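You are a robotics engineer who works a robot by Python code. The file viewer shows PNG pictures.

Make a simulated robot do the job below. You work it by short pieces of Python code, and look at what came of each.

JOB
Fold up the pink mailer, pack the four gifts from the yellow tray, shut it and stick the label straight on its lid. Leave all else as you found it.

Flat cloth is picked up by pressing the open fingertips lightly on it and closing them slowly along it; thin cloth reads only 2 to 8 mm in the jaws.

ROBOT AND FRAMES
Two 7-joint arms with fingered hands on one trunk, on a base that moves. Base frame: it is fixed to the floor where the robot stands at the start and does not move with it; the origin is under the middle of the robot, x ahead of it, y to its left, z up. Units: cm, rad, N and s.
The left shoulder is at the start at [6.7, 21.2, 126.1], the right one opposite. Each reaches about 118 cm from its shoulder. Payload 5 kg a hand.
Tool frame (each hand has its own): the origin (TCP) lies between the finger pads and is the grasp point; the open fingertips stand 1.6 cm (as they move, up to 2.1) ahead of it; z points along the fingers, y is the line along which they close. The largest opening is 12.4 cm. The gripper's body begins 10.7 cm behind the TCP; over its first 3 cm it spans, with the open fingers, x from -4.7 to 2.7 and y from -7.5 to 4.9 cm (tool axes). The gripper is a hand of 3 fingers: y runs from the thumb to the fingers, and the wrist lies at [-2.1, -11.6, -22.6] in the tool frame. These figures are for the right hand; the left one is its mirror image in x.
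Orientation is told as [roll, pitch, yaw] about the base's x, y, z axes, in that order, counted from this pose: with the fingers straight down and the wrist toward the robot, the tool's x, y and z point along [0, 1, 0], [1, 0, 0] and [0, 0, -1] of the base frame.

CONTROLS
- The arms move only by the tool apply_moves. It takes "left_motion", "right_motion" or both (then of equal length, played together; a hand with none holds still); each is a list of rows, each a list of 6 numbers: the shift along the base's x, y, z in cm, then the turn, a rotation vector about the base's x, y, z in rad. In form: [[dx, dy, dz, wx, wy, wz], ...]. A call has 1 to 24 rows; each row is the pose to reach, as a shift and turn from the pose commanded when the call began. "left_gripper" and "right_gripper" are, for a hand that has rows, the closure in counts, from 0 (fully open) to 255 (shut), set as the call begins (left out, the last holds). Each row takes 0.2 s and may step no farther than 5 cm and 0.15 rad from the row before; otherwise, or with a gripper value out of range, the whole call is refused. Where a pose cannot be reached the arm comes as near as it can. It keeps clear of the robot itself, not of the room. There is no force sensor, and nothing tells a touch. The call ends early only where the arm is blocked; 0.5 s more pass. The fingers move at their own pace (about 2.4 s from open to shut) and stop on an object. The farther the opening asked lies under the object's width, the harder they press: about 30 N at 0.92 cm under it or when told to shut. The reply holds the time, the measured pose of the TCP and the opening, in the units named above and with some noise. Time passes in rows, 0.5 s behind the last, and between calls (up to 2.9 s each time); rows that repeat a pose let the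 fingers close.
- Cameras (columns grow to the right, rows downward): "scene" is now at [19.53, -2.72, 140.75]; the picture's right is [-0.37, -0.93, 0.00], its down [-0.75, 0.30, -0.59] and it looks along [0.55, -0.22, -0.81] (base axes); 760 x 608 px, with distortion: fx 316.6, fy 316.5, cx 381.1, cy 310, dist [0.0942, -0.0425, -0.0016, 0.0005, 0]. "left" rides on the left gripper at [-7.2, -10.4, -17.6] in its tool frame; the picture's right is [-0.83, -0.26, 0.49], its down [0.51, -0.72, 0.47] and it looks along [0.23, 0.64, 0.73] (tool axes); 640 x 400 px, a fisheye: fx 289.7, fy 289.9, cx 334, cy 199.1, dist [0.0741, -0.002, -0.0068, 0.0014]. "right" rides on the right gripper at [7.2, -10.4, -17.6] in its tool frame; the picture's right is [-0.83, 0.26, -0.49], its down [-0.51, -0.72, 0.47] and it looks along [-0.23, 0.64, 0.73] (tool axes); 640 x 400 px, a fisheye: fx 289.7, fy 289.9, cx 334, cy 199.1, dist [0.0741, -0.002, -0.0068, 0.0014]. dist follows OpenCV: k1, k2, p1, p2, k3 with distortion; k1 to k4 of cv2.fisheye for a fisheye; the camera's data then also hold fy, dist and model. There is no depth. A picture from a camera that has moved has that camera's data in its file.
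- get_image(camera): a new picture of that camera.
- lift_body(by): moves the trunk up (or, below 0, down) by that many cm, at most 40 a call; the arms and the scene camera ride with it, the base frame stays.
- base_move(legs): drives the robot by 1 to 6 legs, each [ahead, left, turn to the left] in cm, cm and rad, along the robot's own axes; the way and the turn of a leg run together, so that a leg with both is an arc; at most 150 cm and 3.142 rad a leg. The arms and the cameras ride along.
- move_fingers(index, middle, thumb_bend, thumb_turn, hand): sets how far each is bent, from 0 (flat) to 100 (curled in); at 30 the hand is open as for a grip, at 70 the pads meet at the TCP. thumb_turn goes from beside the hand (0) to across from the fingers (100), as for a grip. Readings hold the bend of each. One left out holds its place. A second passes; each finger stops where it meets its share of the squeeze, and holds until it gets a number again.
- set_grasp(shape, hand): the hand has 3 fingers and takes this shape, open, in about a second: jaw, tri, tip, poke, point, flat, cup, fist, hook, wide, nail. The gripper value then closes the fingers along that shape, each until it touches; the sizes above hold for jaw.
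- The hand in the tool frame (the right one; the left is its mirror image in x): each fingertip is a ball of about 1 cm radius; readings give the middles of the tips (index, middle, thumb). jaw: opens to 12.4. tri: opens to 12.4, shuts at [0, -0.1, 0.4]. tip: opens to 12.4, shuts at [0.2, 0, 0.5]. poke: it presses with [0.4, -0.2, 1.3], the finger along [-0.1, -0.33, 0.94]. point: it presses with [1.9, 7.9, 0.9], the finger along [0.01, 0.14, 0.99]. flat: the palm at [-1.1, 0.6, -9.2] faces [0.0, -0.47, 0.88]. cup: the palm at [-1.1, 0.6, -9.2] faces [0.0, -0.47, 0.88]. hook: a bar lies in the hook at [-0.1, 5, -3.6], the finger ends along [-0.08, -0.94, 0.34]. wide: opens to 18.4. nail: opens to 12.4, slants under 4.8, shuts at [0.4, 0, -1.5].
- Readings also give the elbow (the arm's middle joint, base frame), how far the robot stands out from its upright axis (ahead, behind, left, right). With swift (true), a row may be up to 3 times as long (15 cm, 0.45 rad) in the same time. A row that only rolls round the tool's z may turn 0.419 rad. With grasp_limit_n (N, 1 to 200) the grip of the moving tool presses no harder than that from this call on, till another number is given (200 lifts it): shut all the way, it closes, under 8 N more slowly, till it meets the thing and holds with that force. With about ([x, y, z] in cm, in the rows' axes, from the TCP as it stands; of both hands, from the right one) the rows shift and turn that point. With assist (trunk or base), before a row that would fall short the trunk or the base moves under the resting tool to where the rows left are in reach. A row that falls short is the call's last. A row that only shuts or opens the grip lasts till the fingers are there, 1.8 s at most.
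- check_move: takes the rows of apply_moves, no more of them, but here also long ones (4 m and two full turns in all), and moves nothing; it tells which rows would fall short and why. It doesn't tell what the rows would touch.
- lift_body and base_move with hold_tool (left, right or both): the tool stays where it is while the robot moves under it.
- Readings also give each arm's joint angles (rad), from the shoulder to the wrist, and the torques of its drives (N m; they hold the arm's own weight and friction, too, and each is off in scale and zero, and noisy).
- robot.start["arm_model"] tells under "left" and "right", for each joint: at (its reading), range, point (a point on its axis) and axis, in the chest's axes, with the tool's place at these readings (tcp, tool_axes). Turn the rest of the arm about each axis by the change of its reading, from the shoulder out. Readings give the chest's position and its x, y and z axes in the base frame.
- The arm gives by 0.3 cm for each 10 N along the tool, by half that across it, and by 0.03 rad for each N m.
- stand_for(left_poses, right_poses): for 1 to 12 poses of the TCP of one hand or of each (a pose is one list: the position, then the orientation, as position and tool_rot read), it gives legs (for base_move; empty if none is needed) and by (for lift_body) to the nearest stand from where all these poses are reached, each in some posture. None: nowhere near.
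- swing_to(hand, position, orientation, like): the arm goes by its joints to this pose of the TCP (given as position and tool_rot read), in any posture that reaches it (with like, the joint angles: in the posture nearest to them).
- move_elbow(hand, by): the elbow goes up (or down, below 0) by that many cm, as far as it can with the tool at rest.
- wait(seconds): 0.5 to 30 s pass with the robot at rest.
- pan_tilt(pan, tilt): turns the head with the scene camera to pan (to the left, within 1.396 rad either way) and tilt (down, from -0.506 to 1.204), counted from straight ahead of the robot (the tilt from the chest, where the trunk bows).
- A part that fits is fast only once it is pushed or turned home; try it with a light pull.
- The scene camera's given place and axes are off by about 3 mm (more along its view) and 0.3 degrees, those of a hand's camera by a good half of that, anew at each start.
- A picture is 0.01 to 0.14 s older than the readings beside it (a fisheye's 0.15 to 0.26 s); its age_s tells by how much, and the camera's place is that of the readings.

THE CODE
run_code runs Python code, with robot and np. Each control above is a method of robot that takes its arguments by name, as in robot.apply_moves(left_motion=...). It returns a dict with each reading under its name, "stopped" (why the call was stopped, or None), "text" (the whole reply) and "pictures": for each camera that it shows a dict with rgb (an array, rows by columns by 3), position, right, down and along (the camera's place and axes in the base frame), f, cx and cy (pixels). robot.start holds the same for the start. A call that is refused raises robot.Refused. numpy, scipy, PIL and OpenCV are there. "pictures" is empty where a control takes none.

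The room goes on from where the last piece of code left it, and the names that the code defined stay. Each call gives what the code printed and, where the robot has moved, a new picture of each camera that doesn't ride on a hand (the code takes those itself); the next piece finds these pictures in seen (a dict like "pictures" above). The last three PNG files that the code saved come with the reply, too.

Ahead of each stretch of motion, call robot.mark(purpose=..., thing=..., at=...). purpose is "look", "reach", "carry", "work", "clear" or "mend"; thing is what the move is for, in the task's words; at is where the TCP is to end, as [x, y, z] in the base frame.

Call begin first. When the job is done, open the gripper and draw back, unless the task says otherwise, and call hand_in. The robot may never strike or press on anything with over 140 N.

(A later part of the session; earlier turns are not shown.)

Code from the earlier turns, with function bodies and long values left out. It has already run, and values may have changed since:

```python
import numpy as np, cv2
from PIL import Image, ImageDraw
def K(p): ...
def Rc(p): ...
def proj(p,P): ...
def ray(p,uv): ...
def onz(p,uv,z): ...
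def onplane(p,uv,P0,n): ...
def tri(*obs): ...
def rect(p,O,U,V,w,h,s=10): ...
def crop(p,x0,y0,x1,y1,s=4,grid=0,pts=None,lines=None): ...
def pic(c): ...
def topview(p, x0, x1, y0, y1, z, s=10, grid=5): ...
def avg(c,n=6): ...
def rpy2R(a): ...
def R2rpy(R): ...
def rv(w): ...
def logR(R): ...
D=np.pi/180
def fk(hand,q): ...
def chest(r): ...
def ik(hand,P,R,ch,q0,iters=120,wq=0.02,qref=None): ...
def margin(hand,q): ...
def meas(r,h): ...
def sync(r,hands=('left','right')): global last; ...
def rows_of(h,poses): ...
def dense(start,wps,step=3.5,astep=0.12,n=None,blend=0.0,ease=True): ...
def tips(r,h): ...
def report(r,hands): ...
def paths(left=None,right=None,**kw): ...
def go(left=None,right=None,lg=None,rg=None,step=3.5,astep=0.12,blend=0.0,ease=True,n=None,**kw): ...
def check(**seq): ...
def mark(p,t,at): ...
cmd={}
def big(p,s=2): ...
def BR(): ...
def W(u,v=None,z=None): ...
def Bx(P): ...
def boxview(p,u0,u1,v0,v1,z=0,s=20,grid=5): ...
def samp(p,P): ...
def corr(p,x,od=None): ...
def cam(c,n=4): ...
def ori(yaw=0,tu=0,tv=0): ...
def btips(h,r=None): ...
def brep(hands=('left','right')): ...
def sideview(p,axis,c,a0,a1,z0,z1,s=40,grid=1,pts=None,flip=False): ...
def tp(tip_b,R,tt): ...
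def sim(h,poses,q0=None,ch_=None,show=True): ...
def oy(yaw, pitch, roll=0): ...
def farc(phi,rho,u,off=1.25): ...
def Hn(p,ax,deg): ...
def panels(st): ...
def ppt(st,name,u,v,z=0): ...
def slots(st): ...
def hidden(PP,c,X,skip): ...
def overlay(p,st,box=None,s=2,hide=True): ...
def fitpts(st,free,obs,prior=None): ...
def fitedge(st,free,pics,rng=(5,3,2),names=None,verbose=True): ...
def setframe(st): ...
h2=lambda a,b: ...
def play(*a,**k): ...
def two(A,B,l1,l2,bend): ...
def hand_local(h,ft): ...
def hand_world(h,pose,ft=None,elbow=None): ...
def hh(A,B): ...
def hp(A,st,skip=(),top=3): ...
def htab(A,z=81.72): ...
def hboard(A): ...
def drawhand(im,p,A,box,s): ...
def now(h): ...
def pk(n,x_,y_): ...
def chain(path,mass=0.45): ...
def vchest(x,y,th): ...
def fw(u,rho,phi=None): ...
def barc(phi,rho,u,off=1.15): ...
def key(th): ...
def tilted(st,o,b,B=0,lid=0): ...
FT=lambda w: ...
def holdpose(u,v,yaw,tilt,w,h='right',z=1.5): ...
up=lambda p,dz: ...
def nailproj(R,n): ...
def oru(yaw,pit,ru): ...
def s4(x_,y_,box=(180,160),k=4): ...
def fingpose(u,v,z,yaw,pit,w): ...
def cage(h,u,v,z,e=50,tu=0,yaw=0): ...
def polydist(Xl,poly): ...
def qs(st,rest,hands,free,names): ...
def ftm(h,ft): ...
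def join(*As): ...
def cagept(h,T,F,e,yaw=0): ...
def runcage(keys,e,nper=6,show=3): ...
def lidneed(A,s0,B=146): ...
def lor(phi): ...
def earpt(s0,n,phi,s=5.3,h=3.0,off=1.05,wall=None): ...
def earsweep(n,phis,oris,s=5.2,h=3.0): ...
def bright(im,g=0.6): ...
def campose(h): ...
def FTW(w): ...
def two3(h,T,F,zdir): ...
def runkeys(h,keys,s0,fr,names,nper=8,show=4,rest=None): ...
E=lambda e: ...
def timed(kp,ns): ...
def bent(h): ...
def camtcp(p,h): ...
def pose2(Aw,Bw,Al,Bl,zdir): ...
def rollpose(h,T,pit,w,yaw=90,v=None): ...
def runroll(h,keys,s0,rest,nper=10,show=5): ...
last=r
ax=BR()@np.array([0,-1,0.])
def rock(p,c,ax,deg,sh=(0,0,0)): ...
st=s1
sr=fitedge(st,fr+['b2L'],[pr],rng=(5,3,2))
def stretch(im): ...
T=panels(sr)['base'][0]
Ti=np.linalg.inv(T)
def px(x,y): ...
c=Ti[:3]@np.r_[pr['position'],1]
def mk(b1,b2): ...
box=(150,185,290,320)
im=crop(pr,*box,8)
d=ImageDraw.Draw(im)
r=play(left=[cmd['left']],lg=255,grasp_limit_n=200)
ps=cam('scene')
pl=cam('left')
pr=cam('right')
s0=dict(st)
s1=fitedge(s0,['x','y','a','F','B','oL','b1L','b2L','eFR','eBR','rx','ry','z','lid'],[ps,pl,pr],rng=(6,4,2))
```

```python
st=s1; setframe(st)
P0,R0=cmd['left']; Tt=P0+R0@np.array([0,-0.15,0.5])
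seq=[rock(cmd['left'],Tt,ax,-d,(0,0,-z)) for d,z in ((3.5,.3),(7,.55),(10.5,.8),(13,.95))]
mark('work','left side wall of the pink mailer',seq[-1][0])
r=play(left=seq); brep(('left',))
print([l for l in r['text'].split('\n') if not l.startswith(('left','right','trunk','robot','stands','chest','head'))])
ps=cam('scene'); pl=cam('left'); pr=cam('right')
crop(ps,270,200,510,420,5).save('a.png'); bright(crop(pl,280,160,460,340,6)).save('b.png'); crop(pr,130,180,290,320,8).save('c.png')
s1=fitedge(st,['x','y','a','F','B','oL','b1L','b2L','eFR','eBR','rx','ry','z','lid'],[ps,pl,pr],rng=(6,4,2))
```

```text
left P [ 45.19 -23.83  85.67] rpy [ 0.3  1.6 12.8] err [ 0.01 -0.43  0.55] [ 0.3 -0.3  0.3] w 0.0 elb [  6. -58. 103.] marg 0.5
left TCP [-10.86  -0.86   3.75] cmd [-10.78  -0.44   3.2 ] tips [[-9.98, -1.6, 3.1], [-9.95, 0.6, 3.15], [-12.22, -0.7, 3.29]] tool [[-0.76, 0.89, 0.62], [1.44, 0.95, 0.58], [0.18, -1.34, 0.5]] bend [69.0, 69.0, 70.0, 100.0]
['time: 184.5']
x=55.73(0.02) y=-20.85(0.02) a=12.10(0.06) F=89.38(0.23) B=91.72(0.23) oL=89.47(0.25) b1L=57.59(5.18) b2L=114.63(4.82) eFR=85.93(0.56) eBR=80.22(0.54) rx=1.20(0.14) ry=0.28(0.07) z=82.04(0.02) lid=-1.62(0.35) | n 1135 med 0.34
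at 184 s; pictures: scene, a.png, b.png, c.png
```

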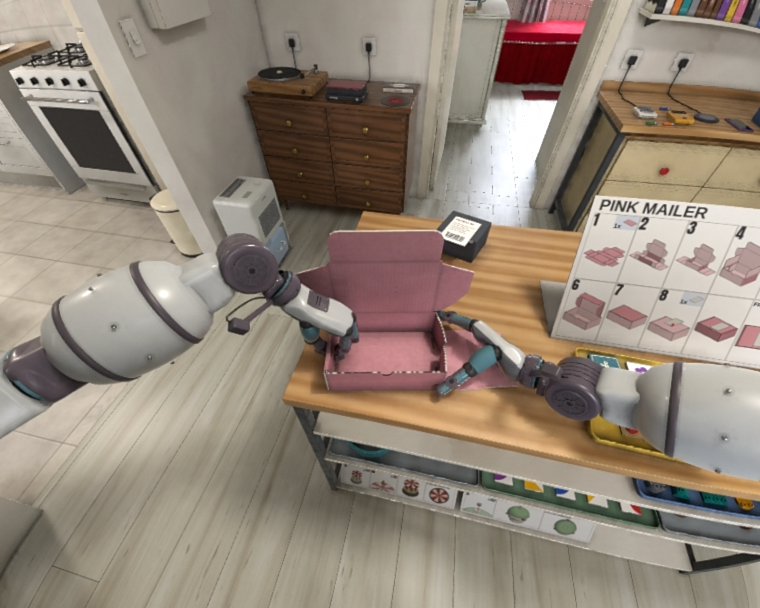

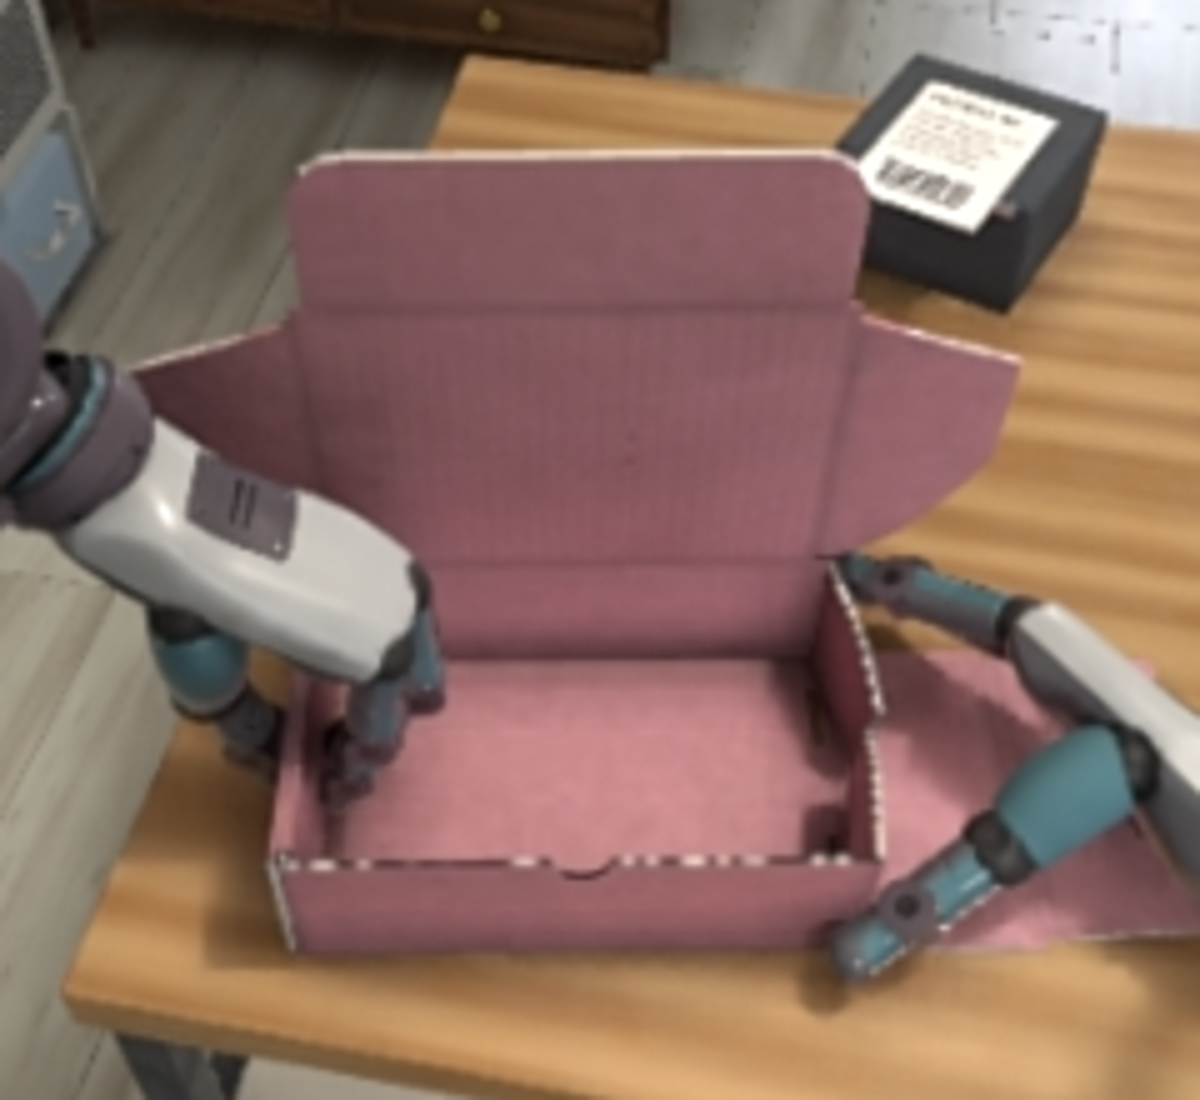

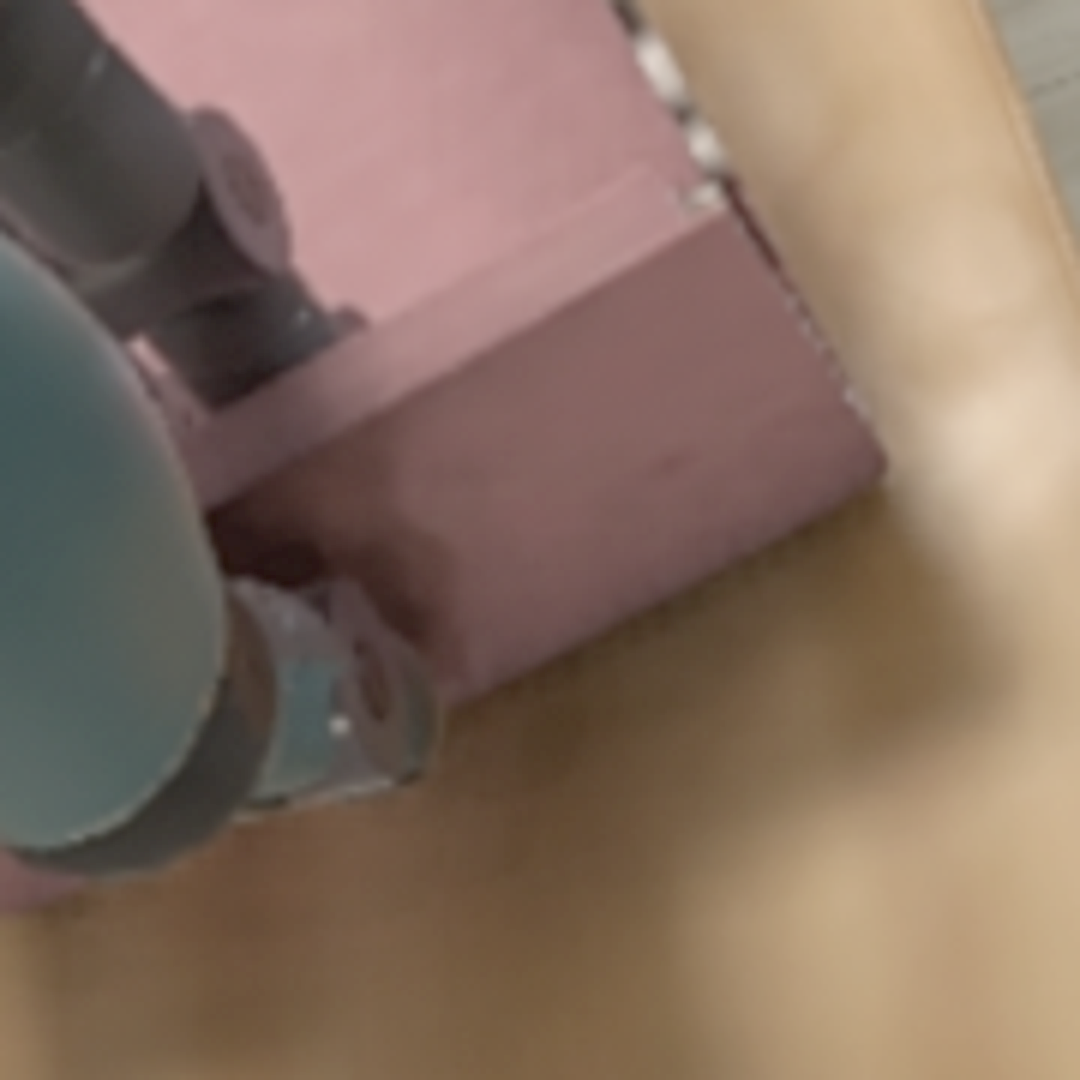

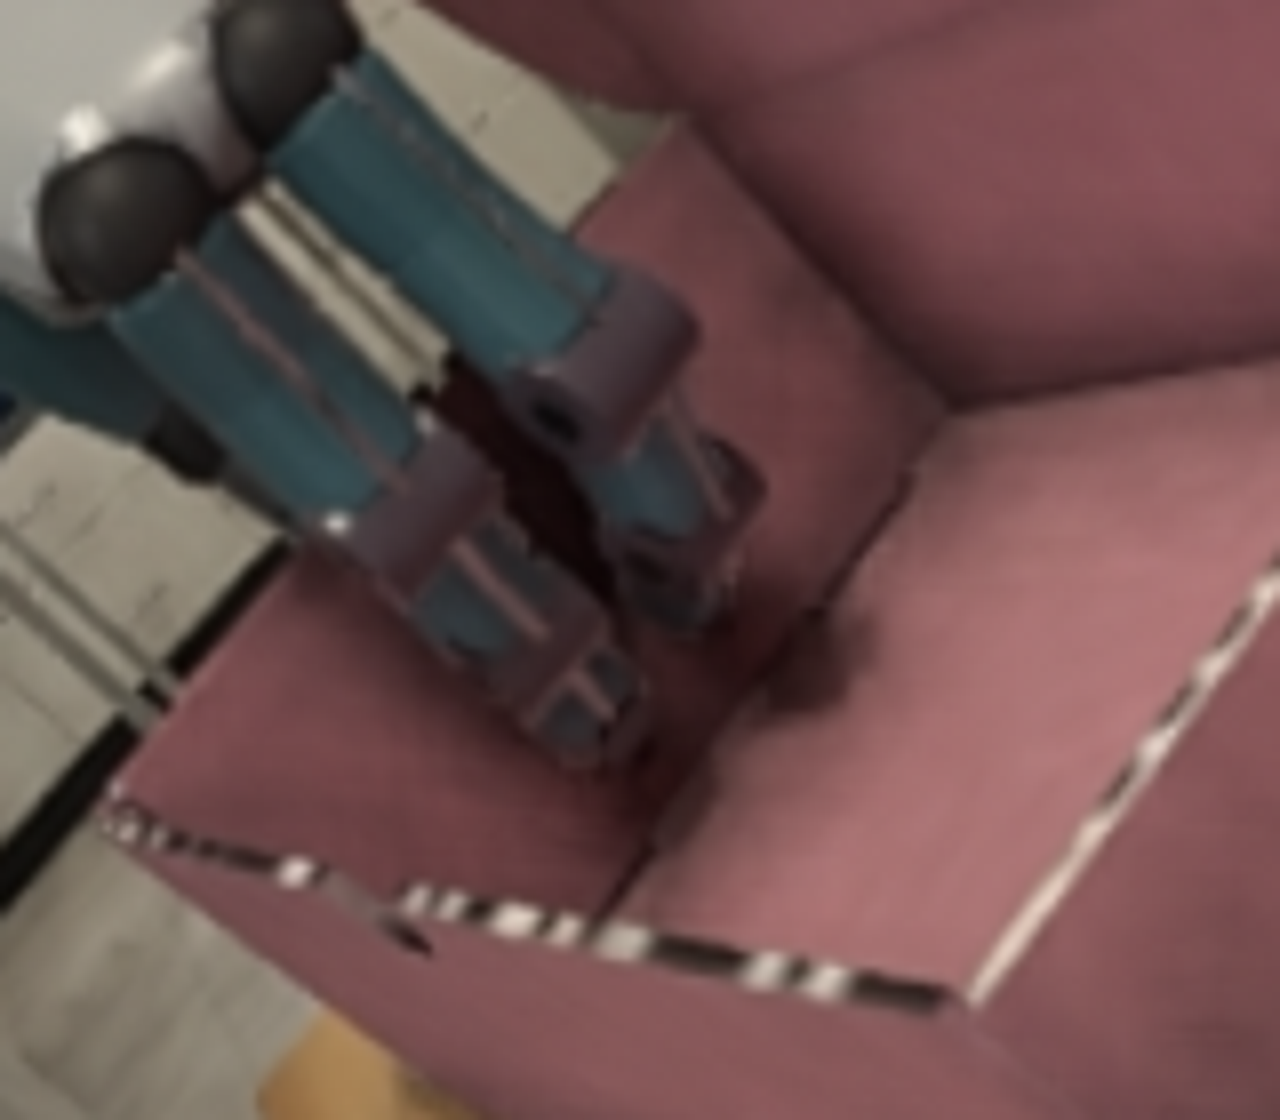

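```python
st=s1; setframe(st)
ps=cam('scene',10); pl=cam('left',10); pr=cam('right',10)
fr=['x','y','z','a','rx','ry']
sr=fitedge(st,fr+['F','B'],[pr],rng=(5,3,2),names=['base','F','B','eFR','eBR','lid','tuck','dR','dL','oR'])
T=panels(sr)['base'][0]; Ti=np.linalg.inv(T); c=Ti[:3]@np.r_[pr['position'],1]
box=(135,185,235,295); im=crop(pr,*box,11,10); d=ImageDraw.Draw(im)
for z,col in [(7.42,(0,255,0)),(7.75,(255,255,0))]:
    for q in proj(pr,np.linspace(T[:3]@[-11.0,-7.15,z,1],T[:3]@[-11.0,7.15,z,1],25)):
        a,b=(q+.5-box[:2])*11; d.ellipse([a-1.5,b-1.5,a+1.5,b+1.5],fill=col)
for q in proj(pr,np.linspace(T[:3]@[-11.3,-7.43,7.17,1],T[:3]@[11.3,-7.43,7.17,1],45)):
    a,b=(q+.5-box[:2])*11; d.ellipse([a-1.5,b-1.5,a+1.5,b+1.5],fill=(0,255,255))
im.save('a.png'); stretch(crop(pl,360,175,420,235,16)).save('b.png'); crop(ps,318,362,342,394,30).save('c.png')
```

```text
x=55.86(0.04) y=-20.92(0.02) z=82.15(0.03) a=11.95(0.10) rx=1.25(0.19) ry=-0.11(0.13) F=90.74(0.41) B=91.24(0.23) | n 324 med 0.21
at 184 s; pictures: a.png, b.png, c.png
```

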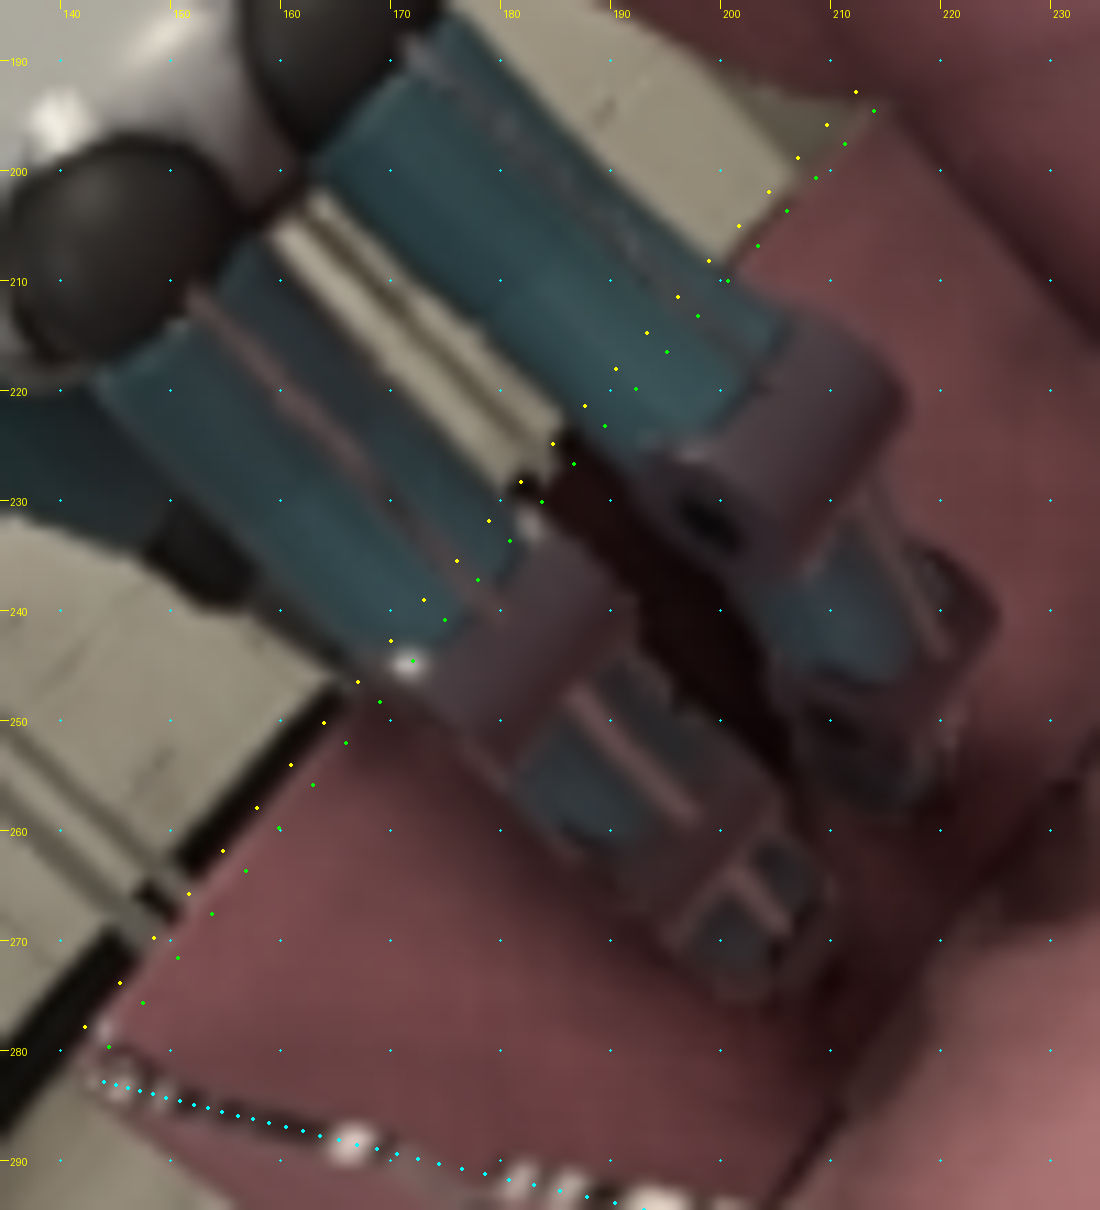

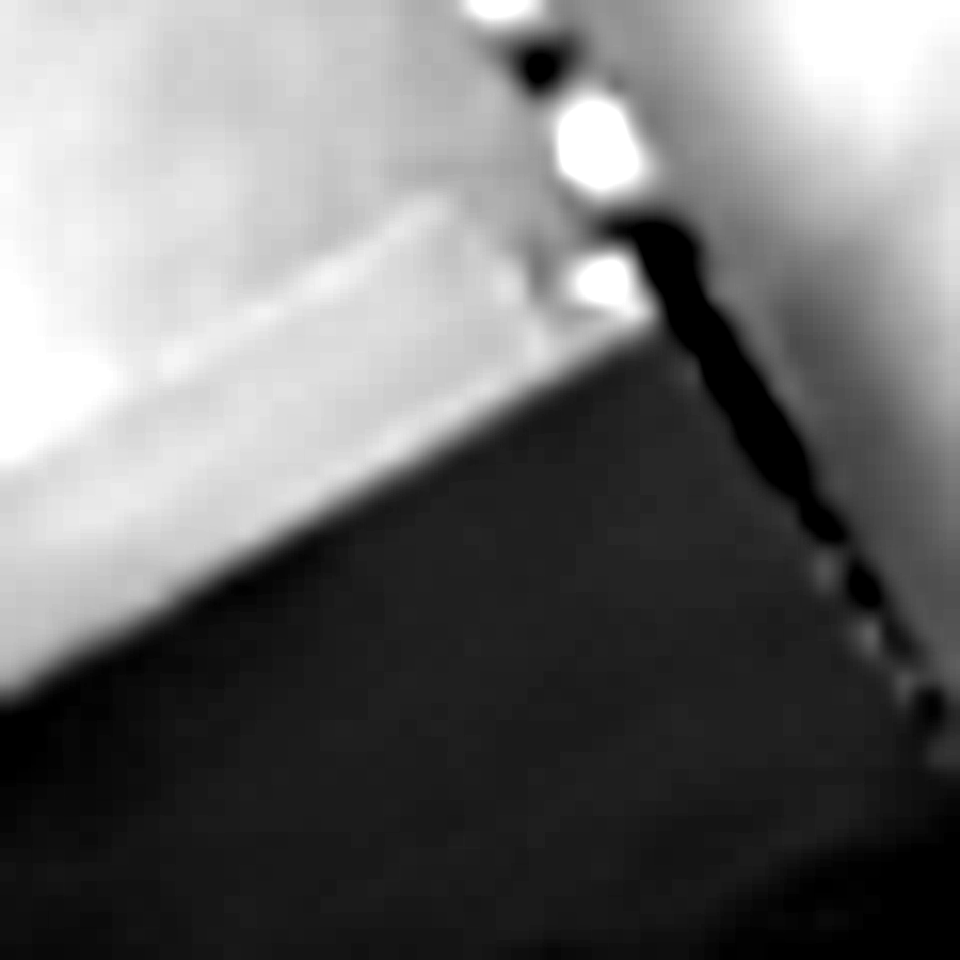

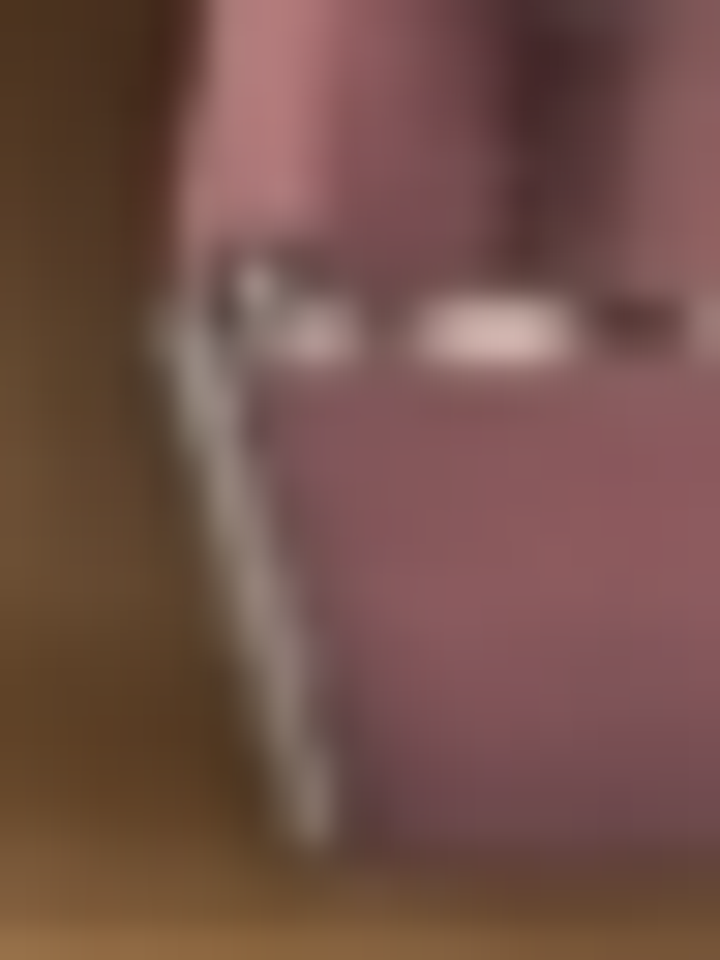

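```python
st.update(b1L=90,b2L=90,oL=90,rx=0,ry=0,z=81.95)
st=fitedge(st,['x','y','a','F','B','eFR','eBR','lid','oR'],[ps,pl,pr],rng=(4,2)); setframe(st)
print(fitedge(st,['x','y','a','F','B','lid'],[ps],rng=(3,2)) is None)
def htray(A,z=85.0):
    X=A[1]; dx=np.maximum(np.maximum(95.5-X[:,0],X[:,0]-124),0); dy=np.maximum(np.maximum(-32.5-X[:,1],X[:,1]+11),0)
    d=np.sqrt(dx**2+dy**2+np.maximum(X[:,2]-z,0)**2)-A[2]; i=d.argmin(); return round(float(d[i]),1),str(A[0][i])
for k in [((31,1.4),42,0,78),((26,1.5),42,0,78),((21,8.6),53,0,78),((19.3,5.4),59,5,79),((12.85,5.2),58,5,82),((12.8,4.4),14,5,90)]:
    p=rollpose('right',*k,0); ft=FTW(k[2]); A=hand_world('right',p,ft)
    print(k,Bx(p[0]).round(1),[Bx(p[0]+p[1]@np.array(f)).round(1).tolist() for f in ft],'wrist',A[1][A[0]=='wrist'][0].round(1),htab(A),htray(A),hboard(A))
import dis
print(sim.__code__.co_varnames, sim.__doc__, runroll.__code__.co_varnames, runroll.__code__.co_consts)
```

```text
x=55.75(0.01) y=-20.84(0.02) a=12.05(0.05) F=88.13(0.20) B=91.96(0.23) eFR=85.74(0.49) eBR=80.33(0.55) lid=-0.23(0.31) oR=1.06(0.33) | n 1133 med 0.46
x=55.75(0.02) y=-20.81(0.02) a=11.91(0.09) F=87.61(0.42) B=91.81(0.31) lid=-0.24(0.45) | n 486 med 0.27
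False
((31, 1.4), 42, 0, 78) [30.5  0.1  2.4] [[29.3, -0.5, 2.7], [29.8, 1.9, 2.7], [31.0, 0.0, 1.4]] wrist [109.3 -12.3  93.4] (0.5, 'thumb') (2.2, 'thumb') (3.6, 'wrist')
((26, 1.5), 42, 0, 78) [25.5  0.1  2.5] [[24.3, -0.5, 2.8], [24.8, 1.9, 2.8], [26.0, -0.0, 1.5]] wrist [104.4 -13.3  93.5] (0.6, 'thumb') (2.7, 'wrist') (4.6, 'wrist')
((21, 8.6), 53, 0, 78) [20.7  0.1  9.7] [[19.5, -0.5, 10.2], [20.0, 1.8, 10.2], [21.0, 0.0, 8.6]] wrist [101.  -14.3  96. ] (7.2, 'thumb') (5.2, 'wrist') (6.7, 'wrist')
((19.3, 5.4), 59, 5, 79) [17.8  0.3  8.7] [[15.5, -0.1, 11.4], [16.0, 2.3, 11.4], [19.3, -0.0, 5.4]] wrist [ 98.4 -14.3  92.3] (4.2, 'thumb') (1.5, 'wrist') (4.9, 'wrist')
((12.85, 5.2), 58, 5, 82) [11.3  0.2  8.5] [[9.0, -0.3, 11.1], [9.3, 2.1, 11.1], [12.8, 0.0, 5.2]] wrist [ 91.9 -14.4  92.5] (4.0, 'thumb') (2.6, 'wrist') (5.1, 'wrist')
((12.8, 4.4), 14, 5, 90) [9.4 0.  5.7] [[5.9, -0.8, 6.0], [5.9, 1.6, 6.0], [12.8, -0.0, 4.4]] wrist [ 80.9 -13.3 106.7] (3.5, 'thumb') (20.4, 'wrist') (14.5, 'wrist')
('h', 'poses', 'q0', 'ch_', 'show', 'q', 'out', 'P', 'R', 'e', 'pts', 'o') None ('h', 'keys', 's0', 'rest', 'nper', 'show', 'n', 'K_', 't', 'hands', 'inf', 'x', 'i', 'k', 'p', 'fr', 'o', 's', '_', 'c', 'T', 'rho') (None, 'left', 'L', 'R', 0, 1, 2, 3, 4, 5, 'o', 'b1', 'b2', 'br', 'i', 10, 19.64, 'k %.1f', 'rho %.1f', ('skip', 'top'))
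at 184 s; pictures: none, as the robot has not moved
```

```python
def mix(p,q,t): return (p[0]*(1-t)+q[0]*t, rv(logR(q[1]@p[1].T)*t)@p[1])
def clr(h,seq,ft,s=None,skip=(),q0=None,every=1):
    q=np.array(last[h+'_joint angles']) if q0 is None else q0; ch=chest(last)
    for i,p in enumerate(seq):
        q,e,pts=ik(h,p[0],p[1],ch,q)
        f=ft[i] if isinstance(ft,list) and len(ft)==len(seq) and np.ndim(ft)==3 else ft
        A=hand_world(h,p,f,elbow=pts[3])
        s_=s[i] if isinstance(s,list) else (s or st)
        if i%every==0 or i==len(seq)-1: print(i,Bx(p[0]).round(1),'ik',round(e,2),'m',margin(h,q).min().round(2),int(margin(h,q).argmin()),hp(A,s_,skip=skip,top=2),'tab',htab(A),'tray',htray(A),'brd',hboard(A))
    return q
c0=cmd['right']; pre=rollpose('right',(32,1.6),42,0,80,0)
w1=(W(17.5,-.8,4.3),c0[1]); w2=(W(24,-1,9.5),mix(c0,pre,.3)[1])
seqR=dense(c0,[w1,w2],step=3,blend=2)
q=clr('right',seqR,FTW(18.1))
```

```text
0 [11.5 -0.5  2.7] ik 0.0 m 0.51 3 [(1.1, 'index', 'B'), (1.1, 'index', 'eBR')] tab (1.5, 'thumb') tray (1.5, 'wrist') brd (13.2, 'wrist')
1 [13.9 -0.6  3.3] ik 0.0 m 0.52 3 [(2.6, 'index', 'B'), (2.6, 'index', 'eBR')] tab (2.2, 'thumb') tray (0.9, 'wrist') brd (11.9, 'palm')
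2 [16.4 -0.8  4.1] ik 0.0 m 0.52 3 [(3.5, 'index', 'dR'), (3.6, 'thumb', 'brR')] tab (2.9, 'thumb') tray (1.4, 'wrist') brd (10.5, 'palm')
3 [18.4 -0.8  5.1] ik 0.0 m 0.54 3 [(3.7, 'index', 'dR'), (4.2, 'thumb', 'iR')] tab (3.4, 'thumb') tray (2.3, 'wrist') brd (9.5, 'palm')
4 [20.1 -0.9  6.4] ik 0.0 m 0.55 3 [(3.3, 'index', 'dR'), (4.7, 'thumb', 'iR')] tab (4.0, 'thumb') tray (3.4, 'wrist') brd (9.1, 'palm')
5 [21.7 -0.9  7.7] ik 0.0 m 0.57 2 [(3.1, 'index', 'dR'), (5.1, 'middle', 'dR')] tab (4.6, 'thumb') tray (4.7, 'wrist') brd (8.9, 'palm')
6 [23.3 -1.   9. ] ik 0.0 m 0.55 2 [(3.7, 'index', 'dR'), (5.1, 'middle', 'dR')] tab (5.2, 'thumb') tray (6.0, 'wrist') brd (8.9, 'palm')
7 [24.  -1.   9.5] ik 0.0 m 0.54 2 [(4.1, 'index', 'dR'), (5.3, 'middle', 'dR')] tab (5.5, 'thumb') tray (6.5, 'wrist') brd (8.9, 'palm')
at 184 s; pictures: none, as the robot has not moved
```

```python
w1=(W(17.2,-.8,5.4),c0[1])
seqR=dense(c0,[w1,w2],step=3,blend=2)
pL=(cmd['left'][0]+[0,-.1,.45],cmd['left'][1])
mark('clear','right corners of the pink mailer',w2[0])
r=play(left=[pL],right=seqR,lg=203,rg=0,grasp_limit_n=200); brep()
print(r['right_shape'],[l for l in r['text'].split('\n') if not l.startswith(('left','right','trunk','robot','stands','chest','head'))])
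ps=cam('scene'); pl=cam('left'); pr=cam('right')
crop(ps,270,200,510,420,5).save('a.png'); big(pl,2).save('b.png'); big(pr,2).save('c.png')
s1=fitedge(st,['x','y','a','F','B','oL','b2L','eFR','eBR','lid','oR'],[ps,pl,pr],rng=(6,4,2))
```

```text
left P [ 45.11 -23.75  85.51] rpy [ 0.1  1.9 12.5] err [-0.07 -0.25 -0.06] [ 0.1 -0.1  0. ] w 2.51 elb [  6. -58. 103.] marg 0.5
right P [ 79.38 -17.03  91.39] rpy [ 54.4 -23.7 121.6] err [-0.05 -0.22 -0.03] [-0.1  0.1  0.2] w 18.28 elb [129. -47. 122.] marg 0.59
left TCP [-11.01  -0.62   3.59] cmd [-10.89  -0.39   3.65] tips [[-8.75, -1.38, 3.02], [-8.87, 0.91, 3.03], [-13.44, -0.65, 3.26]] tool [[-0.78, 2.27, 0.49], [1.51, 2.17, 0.49], [-0.01, -2.41, 0.41]] bend [62.0, 62.0, 62.0, 100.0]
right TCP [23.9  -1.2   9.47] cmd [24.  -1.   9.5] tips [[21.97, 7.29, 15.29], [23.12, 8.41, 13.34], [28.64, -9.93, 6.45]] tool [[0.92, 10.26, -1.91], [-1.6, 10.09, -1.9], [0.05, -10.2, -1.94]] bend [14.0, 16.0, 0.0, 100.0]
wide ['time: 186.4']
x=55.67(0.02) y=-20.94(0.02) a=11.82(0.07) F=90.10(0.34) B=91.30(0.24) oL=88.49(0.29) b2L=87.42(0.55) eFR=84.11(0.79) eBR=80.90(0.71) lid=0.27(0.37) oR=0.55(0.25) | n 1237 med 0.53
at 186 s; pictures: scene, a.png, b.png, c.png
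```

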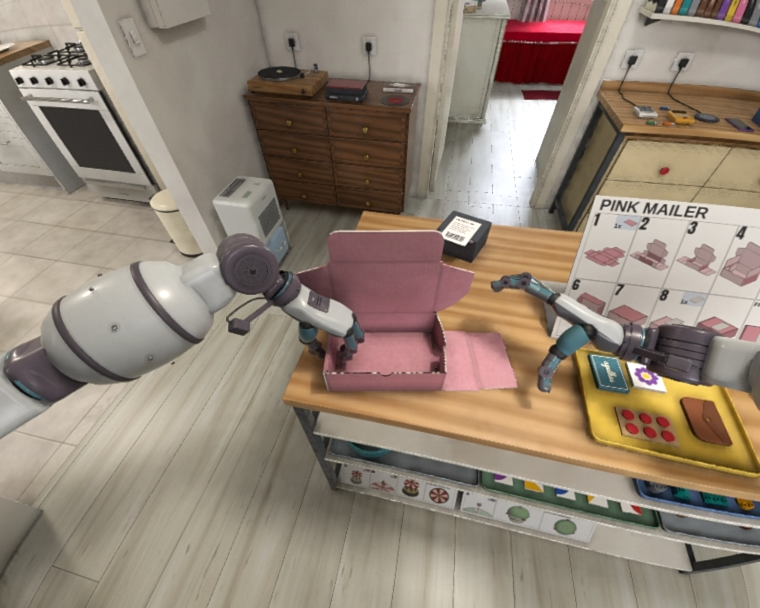

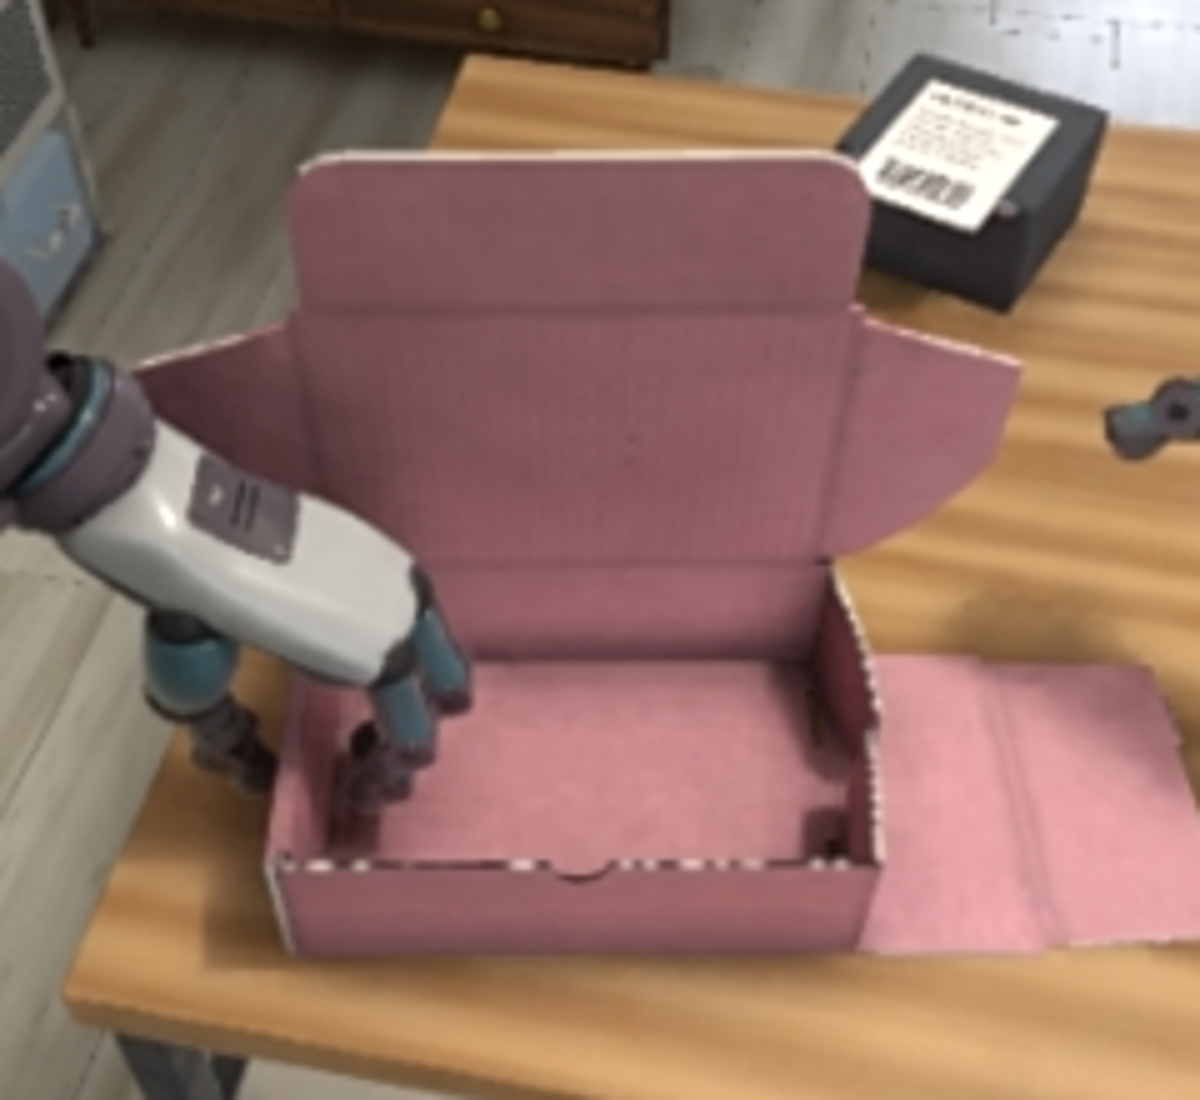

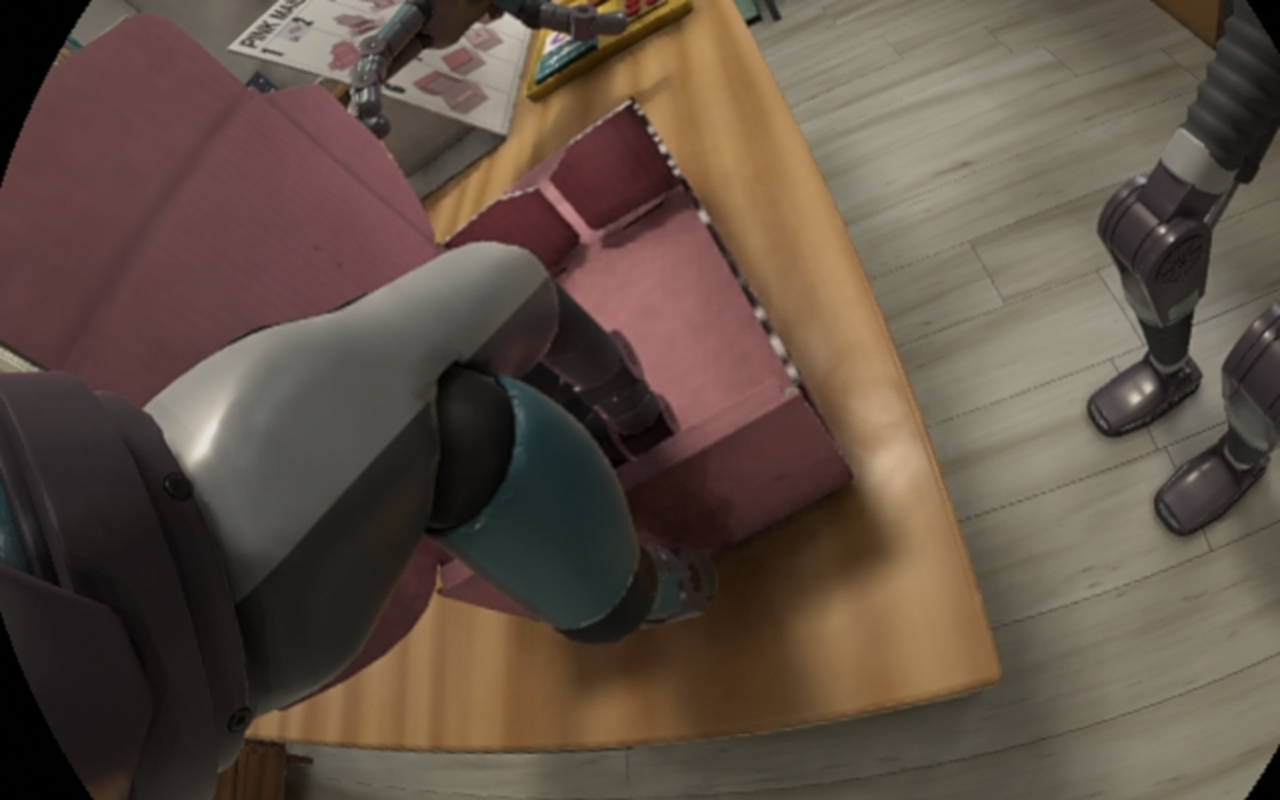

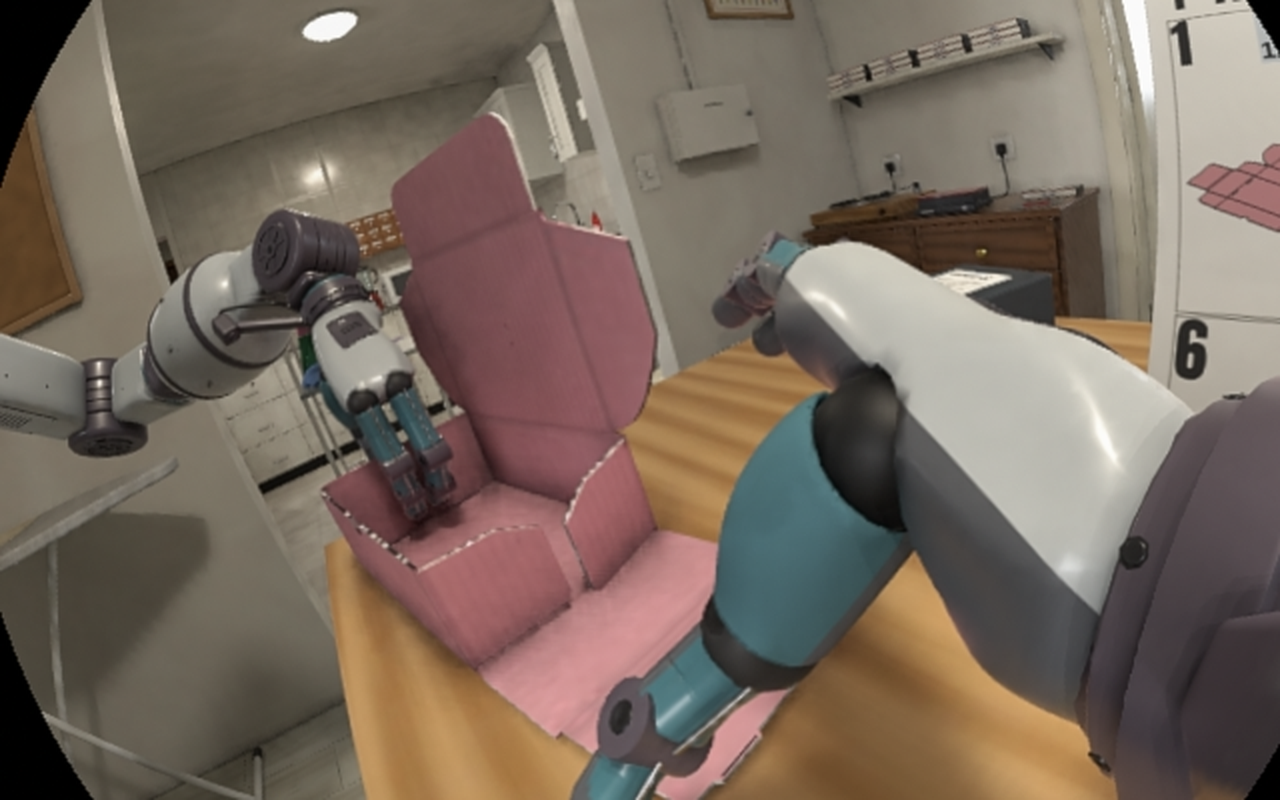

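```python
st=s1; st.update(oL=89,b1L=89,b2L=89); setframe(st); Vtray=[cam('scene',8)]
s0=dict(st); s0.update(oR=24,b1R=12,b2R=12); rest=dict(st); rest.update(oR=0,b1R=0,b2R=0)
keysR=[((25.2,2.6),42,0,80,0),((24.3,5.5),48,0,80,0),((21,8.6),53,0,80,0),((16.8,7.6),56,2.6,81,0),((13.0,5.2),56,5,83,0),((12.8,4.7),34,5,87,0),((12.8,4.3),14,5,90,0)]
o=runroll('right',keysR,s0,rest,10,5)
```

```text
Traceback (most recent call last):
  File "code131", line 4, in <module>
    o=runroll('right',keysR,s0,rest,10,5)
  File "code103", line 8, in runroll
    n='L' if h=='left' else 'R'; K_=np.array(keys,float); t=np.linspace(0,len(K_)-1,(len(K_)-1)*nper+1); hands=[];inf=[]
                                    ~~~~~~~~^^^^^^^^^^^^
ValueError: setting an array element with a sequence. The requested array has an inhomogeneous shape after 2 dimensions. The detected shape was (7, 5) + inhomogeneous part.
at 186 s; pictures: none, as the robot has not moved
```

```python
keysR=[(25.2,2.6,42,0,80,0),(24.3,5.5,48,0,80,0),(21,8.6,53,0,80,0),(16.8,7.6,56,2.6,81,0),(13.0,5.2,56,5,83,0),(12.8,4.7,34,5,87,0),(12.8,4.3,14,5,90,0)]
o=runroll('right',keysR,s0,rest,10,5)
```

```text
k 0.0 [23, 14, 13] rho 3.5 [23.5  3.9] [('iR', 'index', 4, 0.4), ('iR', 'index', 5, 0.4)] (1.7, 'thumb') [(10.0, 'index', 'eBR')]
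k 0.5 [28, 13, 12] rho 4.0 [23.1  5.4] [('iR', 'index', 6, 0.5)] (3.0, 'thumb') [(9.4, 'middle', 'dR')]
k 1.0 [31, 14, 12] rho 4.7 [22.7  7. ] [('iR', 'index', 7, 0.3), ('iR', 'index', 8, 0.3)] (4.3, 'thumb') [(8.7, 'middle', 'dR')]
k 1.5 [37, 16, 14] rho 4.6 [21.1  8.6] [('iR', 'index', 7, 0.4), ('iR', 'index', 8, 0.4)] (5.8, 'thumb') [(7.0, 'middle', 'dR')]
k 2.0 [41, 21, 18] rho 5.1 [19.6 10.2] [('iR', 'index', 7, 0.4), ('iR', 'index', 8, 0.4)] (7.2, 'thumb') [(5.6, 'middle', 'dR')]
k 2.5 [55, 22, 18] rho 4.1 [16.8 10.8] [('iR', 'index', 10, 1.3)] (6.7, 'thumb') [(4.3, 'middle', 'dR')]
k 3.0 [63, 29, 24] rho 4.2 [14.  11.4] [('iR', 'index', 10, 1.5)] (6.2, 'thumb') [(3.8, 'thumb', 'eBR')]
k 3.5 [72, 35, 29] rho 4.1 [11.5 11.2] [('oR', 'thumb', 32, 0.4), ('iR', 'index', 10, 1.7)] (5.2, 'thumb') [(1.6, 'thumb', 'eBR')]
k 4.0 [88, 32, 26] rho 4.0 [ 8.9 11. ] [('oR', 'thumb', 32, 1.3), ('iR', 'index', 10, 1.5)] (4.1, 'thumb') [(-0.5, 'thumb', 'eBR')]
k 4.5 [89, 42, 35] rho 4.0 [7.8 9.9] [('oR', 'thumb', 32, 1.2), ('iR', 'index', 10, 2.1)] (4.1, 'thumb') [(-0.6, 'thumb', 'eBR')]
k 5.0 [90, 50, 44] rho 4.2 [6.9 8.6] [('oR', 'thumb', 32, 2.0), ('iR', 'index', 10, 0.9), ('iR', 'middle', 21, 1.4)] (3.8, 'thumb') [(-0.6, 'thumb', 'eBR')]
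k 5.5 [89, 57, 51] rho 4.7 [6.3 7.3] [('oR', 'thumb', 32, 2.7), ('iR', 'index', 10, 0.5), ('iR', 'middle', 21, 1.8)] (3.6, 'thumb') [(-0.6, 'thumb', 'eBR')]
k 6.0 [89, 63, 58] rho 5.4 [5.9 5.9] [('oR', 'thumb', 32, 3.3), ('iR', 'index', 10, 1.1), ('iR', 'middle', 21, 1.1)] (3.4, 'thumb') [(-0.6, 'thumb', 'eBR')]
at 186 s; pictures: none, as the robot has not moved
```

```python
c0=cmd['right']; pre=rollpose('right',(31.5,1.6),42,0,80,0)
w1=(W(32,-.6,10),mix(c0,pre,.75)[1])
seqR=dense(c0,[w1,pre],n=16,blend=2.5)
ax=BR()@np.array([0,-1,0.])
pL0=(W(-11.25,-.35,3.6),rollpose('left',(12.75,3.4),0,0.9,90,-.3)[1])
piv=W(-11.7,0,-.2)
tl=[0,0,0,0,0,1,3,5.5,8,10.3,11.6,12,12,12,12,12]
seqL=[rock(pL0,piv,ax,d) for d in tl]
def tiltst(s,d):
    s=dict(s); Q=rv(ax*d*D); c=piv+Q@(np.array([s['x'],s['y'],s['z']])-piv); s.update(x=c[0],y=c[1],z=c[2],ry=-d); return s
fts=[FTW(max(0,18.2-1.2*i)) for i in range(16)]
q=clr('right',seqR,fts,[tiltst(st,d) for d in tl])
q=clr('left',seqL,ftm('left',FTW(.5)),[tiltst(st,d) for d in tl],skip=('iL','oL','brL','eFL','eBL'),every=5)
print(Bx(panels(tiltst(st,12))['iR'][1][1]))
r=check(left=seqL,right=seqR)
```

```text
0 [24.3 -0.8  9.5] ik 0.0 m 0.59 2 [(4.2, 'index', 'dR'), (5.5, 'middle', 'dR')] tab (5.4, 'thumb') tray (6.5, 'wrist') brd (8.9, 'palm')
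1 [24.8 -0.8  9.5] ik 0.0 m 0.59 2 [(4.3, 'index', 'dR'), (5.4, 'middle', 'dR')] tab (5.2, 'thumb') tray (6.6, 'wrist') brd (8.8, 'palm')
2 [25.5 -0.8  9.6] ik 0.0 m 0.59 2 [(4.6, 'index', 'dR'), (5.4, 'thumb', 'iR')] tab (4.9, 'thumb') tray (6.7, 'wrist') brd (8.8, 'palm')
3 [26.3 -0.8  9.6] ik 0.0 m 0.59 2 [(5.1, 'index', 'dR'), (5.3, 'thumb', 'iR')] tab (4.7, 'thumb') tray (6.9, 'wrist') brd (8.8, 'palm')
4 [27.1 -0.7  9.7] ik 0.0 m 0.6 2 [(5.5, 'thumb', 'iR'), (5.9, 'index', 'dR')] tab (4.5, 'thumb') tray (7.1, 'wrist') brd (8.8, 'palm')
5 [27.9 -0.7  9.7] ik 0.0 m 0.6 2 [(5.2, 'thumb', 'iR'), (7.0, 'index', 'dR')] tab (4.5, 'thumb') tray (6.8, 'thumb') brd (8.9, 'palm')
6 [28.7 -0.7  9.8] ik 0.0 m 0.61 2 [(5.1, 'thumb', 'iR'), (8.6, 'index', 'dR')] tab (4.7, 'thumb') tray (5.9, 'thumb') brd (9.1, 'palm')
7 [29.4 -0.7  9.8] ik 0.0 m 0.61 2 [(5.1, 'thumb', 'iR'), (7.8, 'middle', 'iR')] tab (4.9, 'thumb') tray (5.3, 'thumb') brd (8.7, 'wrist')
8 [30.2 -0.7  9.9] ik 0.0 m 0.62 2 [(5.6, 'thumb', 'iR'), (6.0, 'middle', 'iR')] tab (5.2, 'thumb') tray (4.8, 'thumb') brd (8.4, 'wrist')
9 [31.  -0.6  9.9] ik 0.0 m 0.62 2 [(4.7, 'middle', 'iR'), (5.1, 'index', 'iR')] tab (5.6, 'thumb') tray (4.6, 'thumb') brd (8.0, 'wrist')
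10 [31.6 -0.6  9.5] ik 0.0 m 0.63 2 [(3.8, 'middle', 'iR'), (3.9, 'index', 'iR')] tab (5.5, 'thumb') tray (4.2, 'thumb') brd (7.5, 'wrist')
11 [31.7 -0.4  8.3] ik 0.0 m 0.63 2 [(2.7, 'index', 'iR'), (3.0, 'middle', 'iR')] tab (4.7, 'thumb') tray (3.7, 'thumb') brd (6.6, 'wrist')
12 [31.5 -0.3  6.4] ik 0.0 m 0.63 2 [(2.0, 'index', 'iR'), (2.6, 'middle', 'iR')] tab (3.2, 'thumb') tray (3.0, 'thumb') brd (5.4, 'wrist')
13 [31.2 -0.1  4.4] ik 0.0 m 0.63 2 [(2.2, 'index', 'iR'), (2.9, 'middle', 'iR')] tab (1.6, 'thumb') tray (2.0, 'thumb') brd (4.2, 'wrist')
14 [31.   0.1  3.1] ik 0.0 m 0.63 2 [(3.0, 'index', 'iR'), (3.6, 'middle', 'iR')] tab (0.7, 'thumb') tray (1.8, 'thumb') brd (3.5, 'wrist')
15 [31.   0.1  2.6] ik 0.0 m 0.63 2 [(3.6, 'index', 'iR'), (4.2, 'middle', 'iR')] tab (0.6, 'thumb') tray (1.9, 'thumb') brd (3.2, 'wrist')
0 [-11.3  -0.3   3.6] ik 0.0 m 0.52 3 [(2.1, 'index', 'base'), (2.1, 'middle', 'base')] tab (2.3, 'thumb') tray (46.4, 'index') brd (45.7, 'middle')
5 [-11.3  -0.3   3.6] ik 0.0 m 0.52 3 [(2.1, 'index', 'base'), (2.1, 'middle', 'base')] tab (2.3, 'thumb') tray (46.5, 'index') brd (45.8, 'middle')
10 [-12.   -0.3   3.6] ik 0.0 m 0.55 3 [(2.1, 'index', 'base'), (2.1, 'middle', 'base')] tab (2.0, 'thumb') tray (48.0, 'index') brd (47.4, 'middle')
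15 [-12.   -0.3   3.6] ik 0.0 m 0.55 3 [(2.1, 'index', 'base'), (2.1, 'middle', 'base')] tab (2.0, 'thumb') tray (48.0, 'index') brd (47.5, 'middle')
[25.83556206 -6.85        8.09317801]
every row is in reach
left fingertips at the last pose, as now bent (base frame): [[46.3, -24.3, 85.6], [45.8, -22.0, 85.6], [41.7, -24.4, 84.7]]
right fingertips at the last pose, as now bent (base frame): [[79.7, -15.6, 92.9], [79.7, -13.2, 92.8], [94.8, -14.3, 79.2]]
at 186 s; pictures: scene
```

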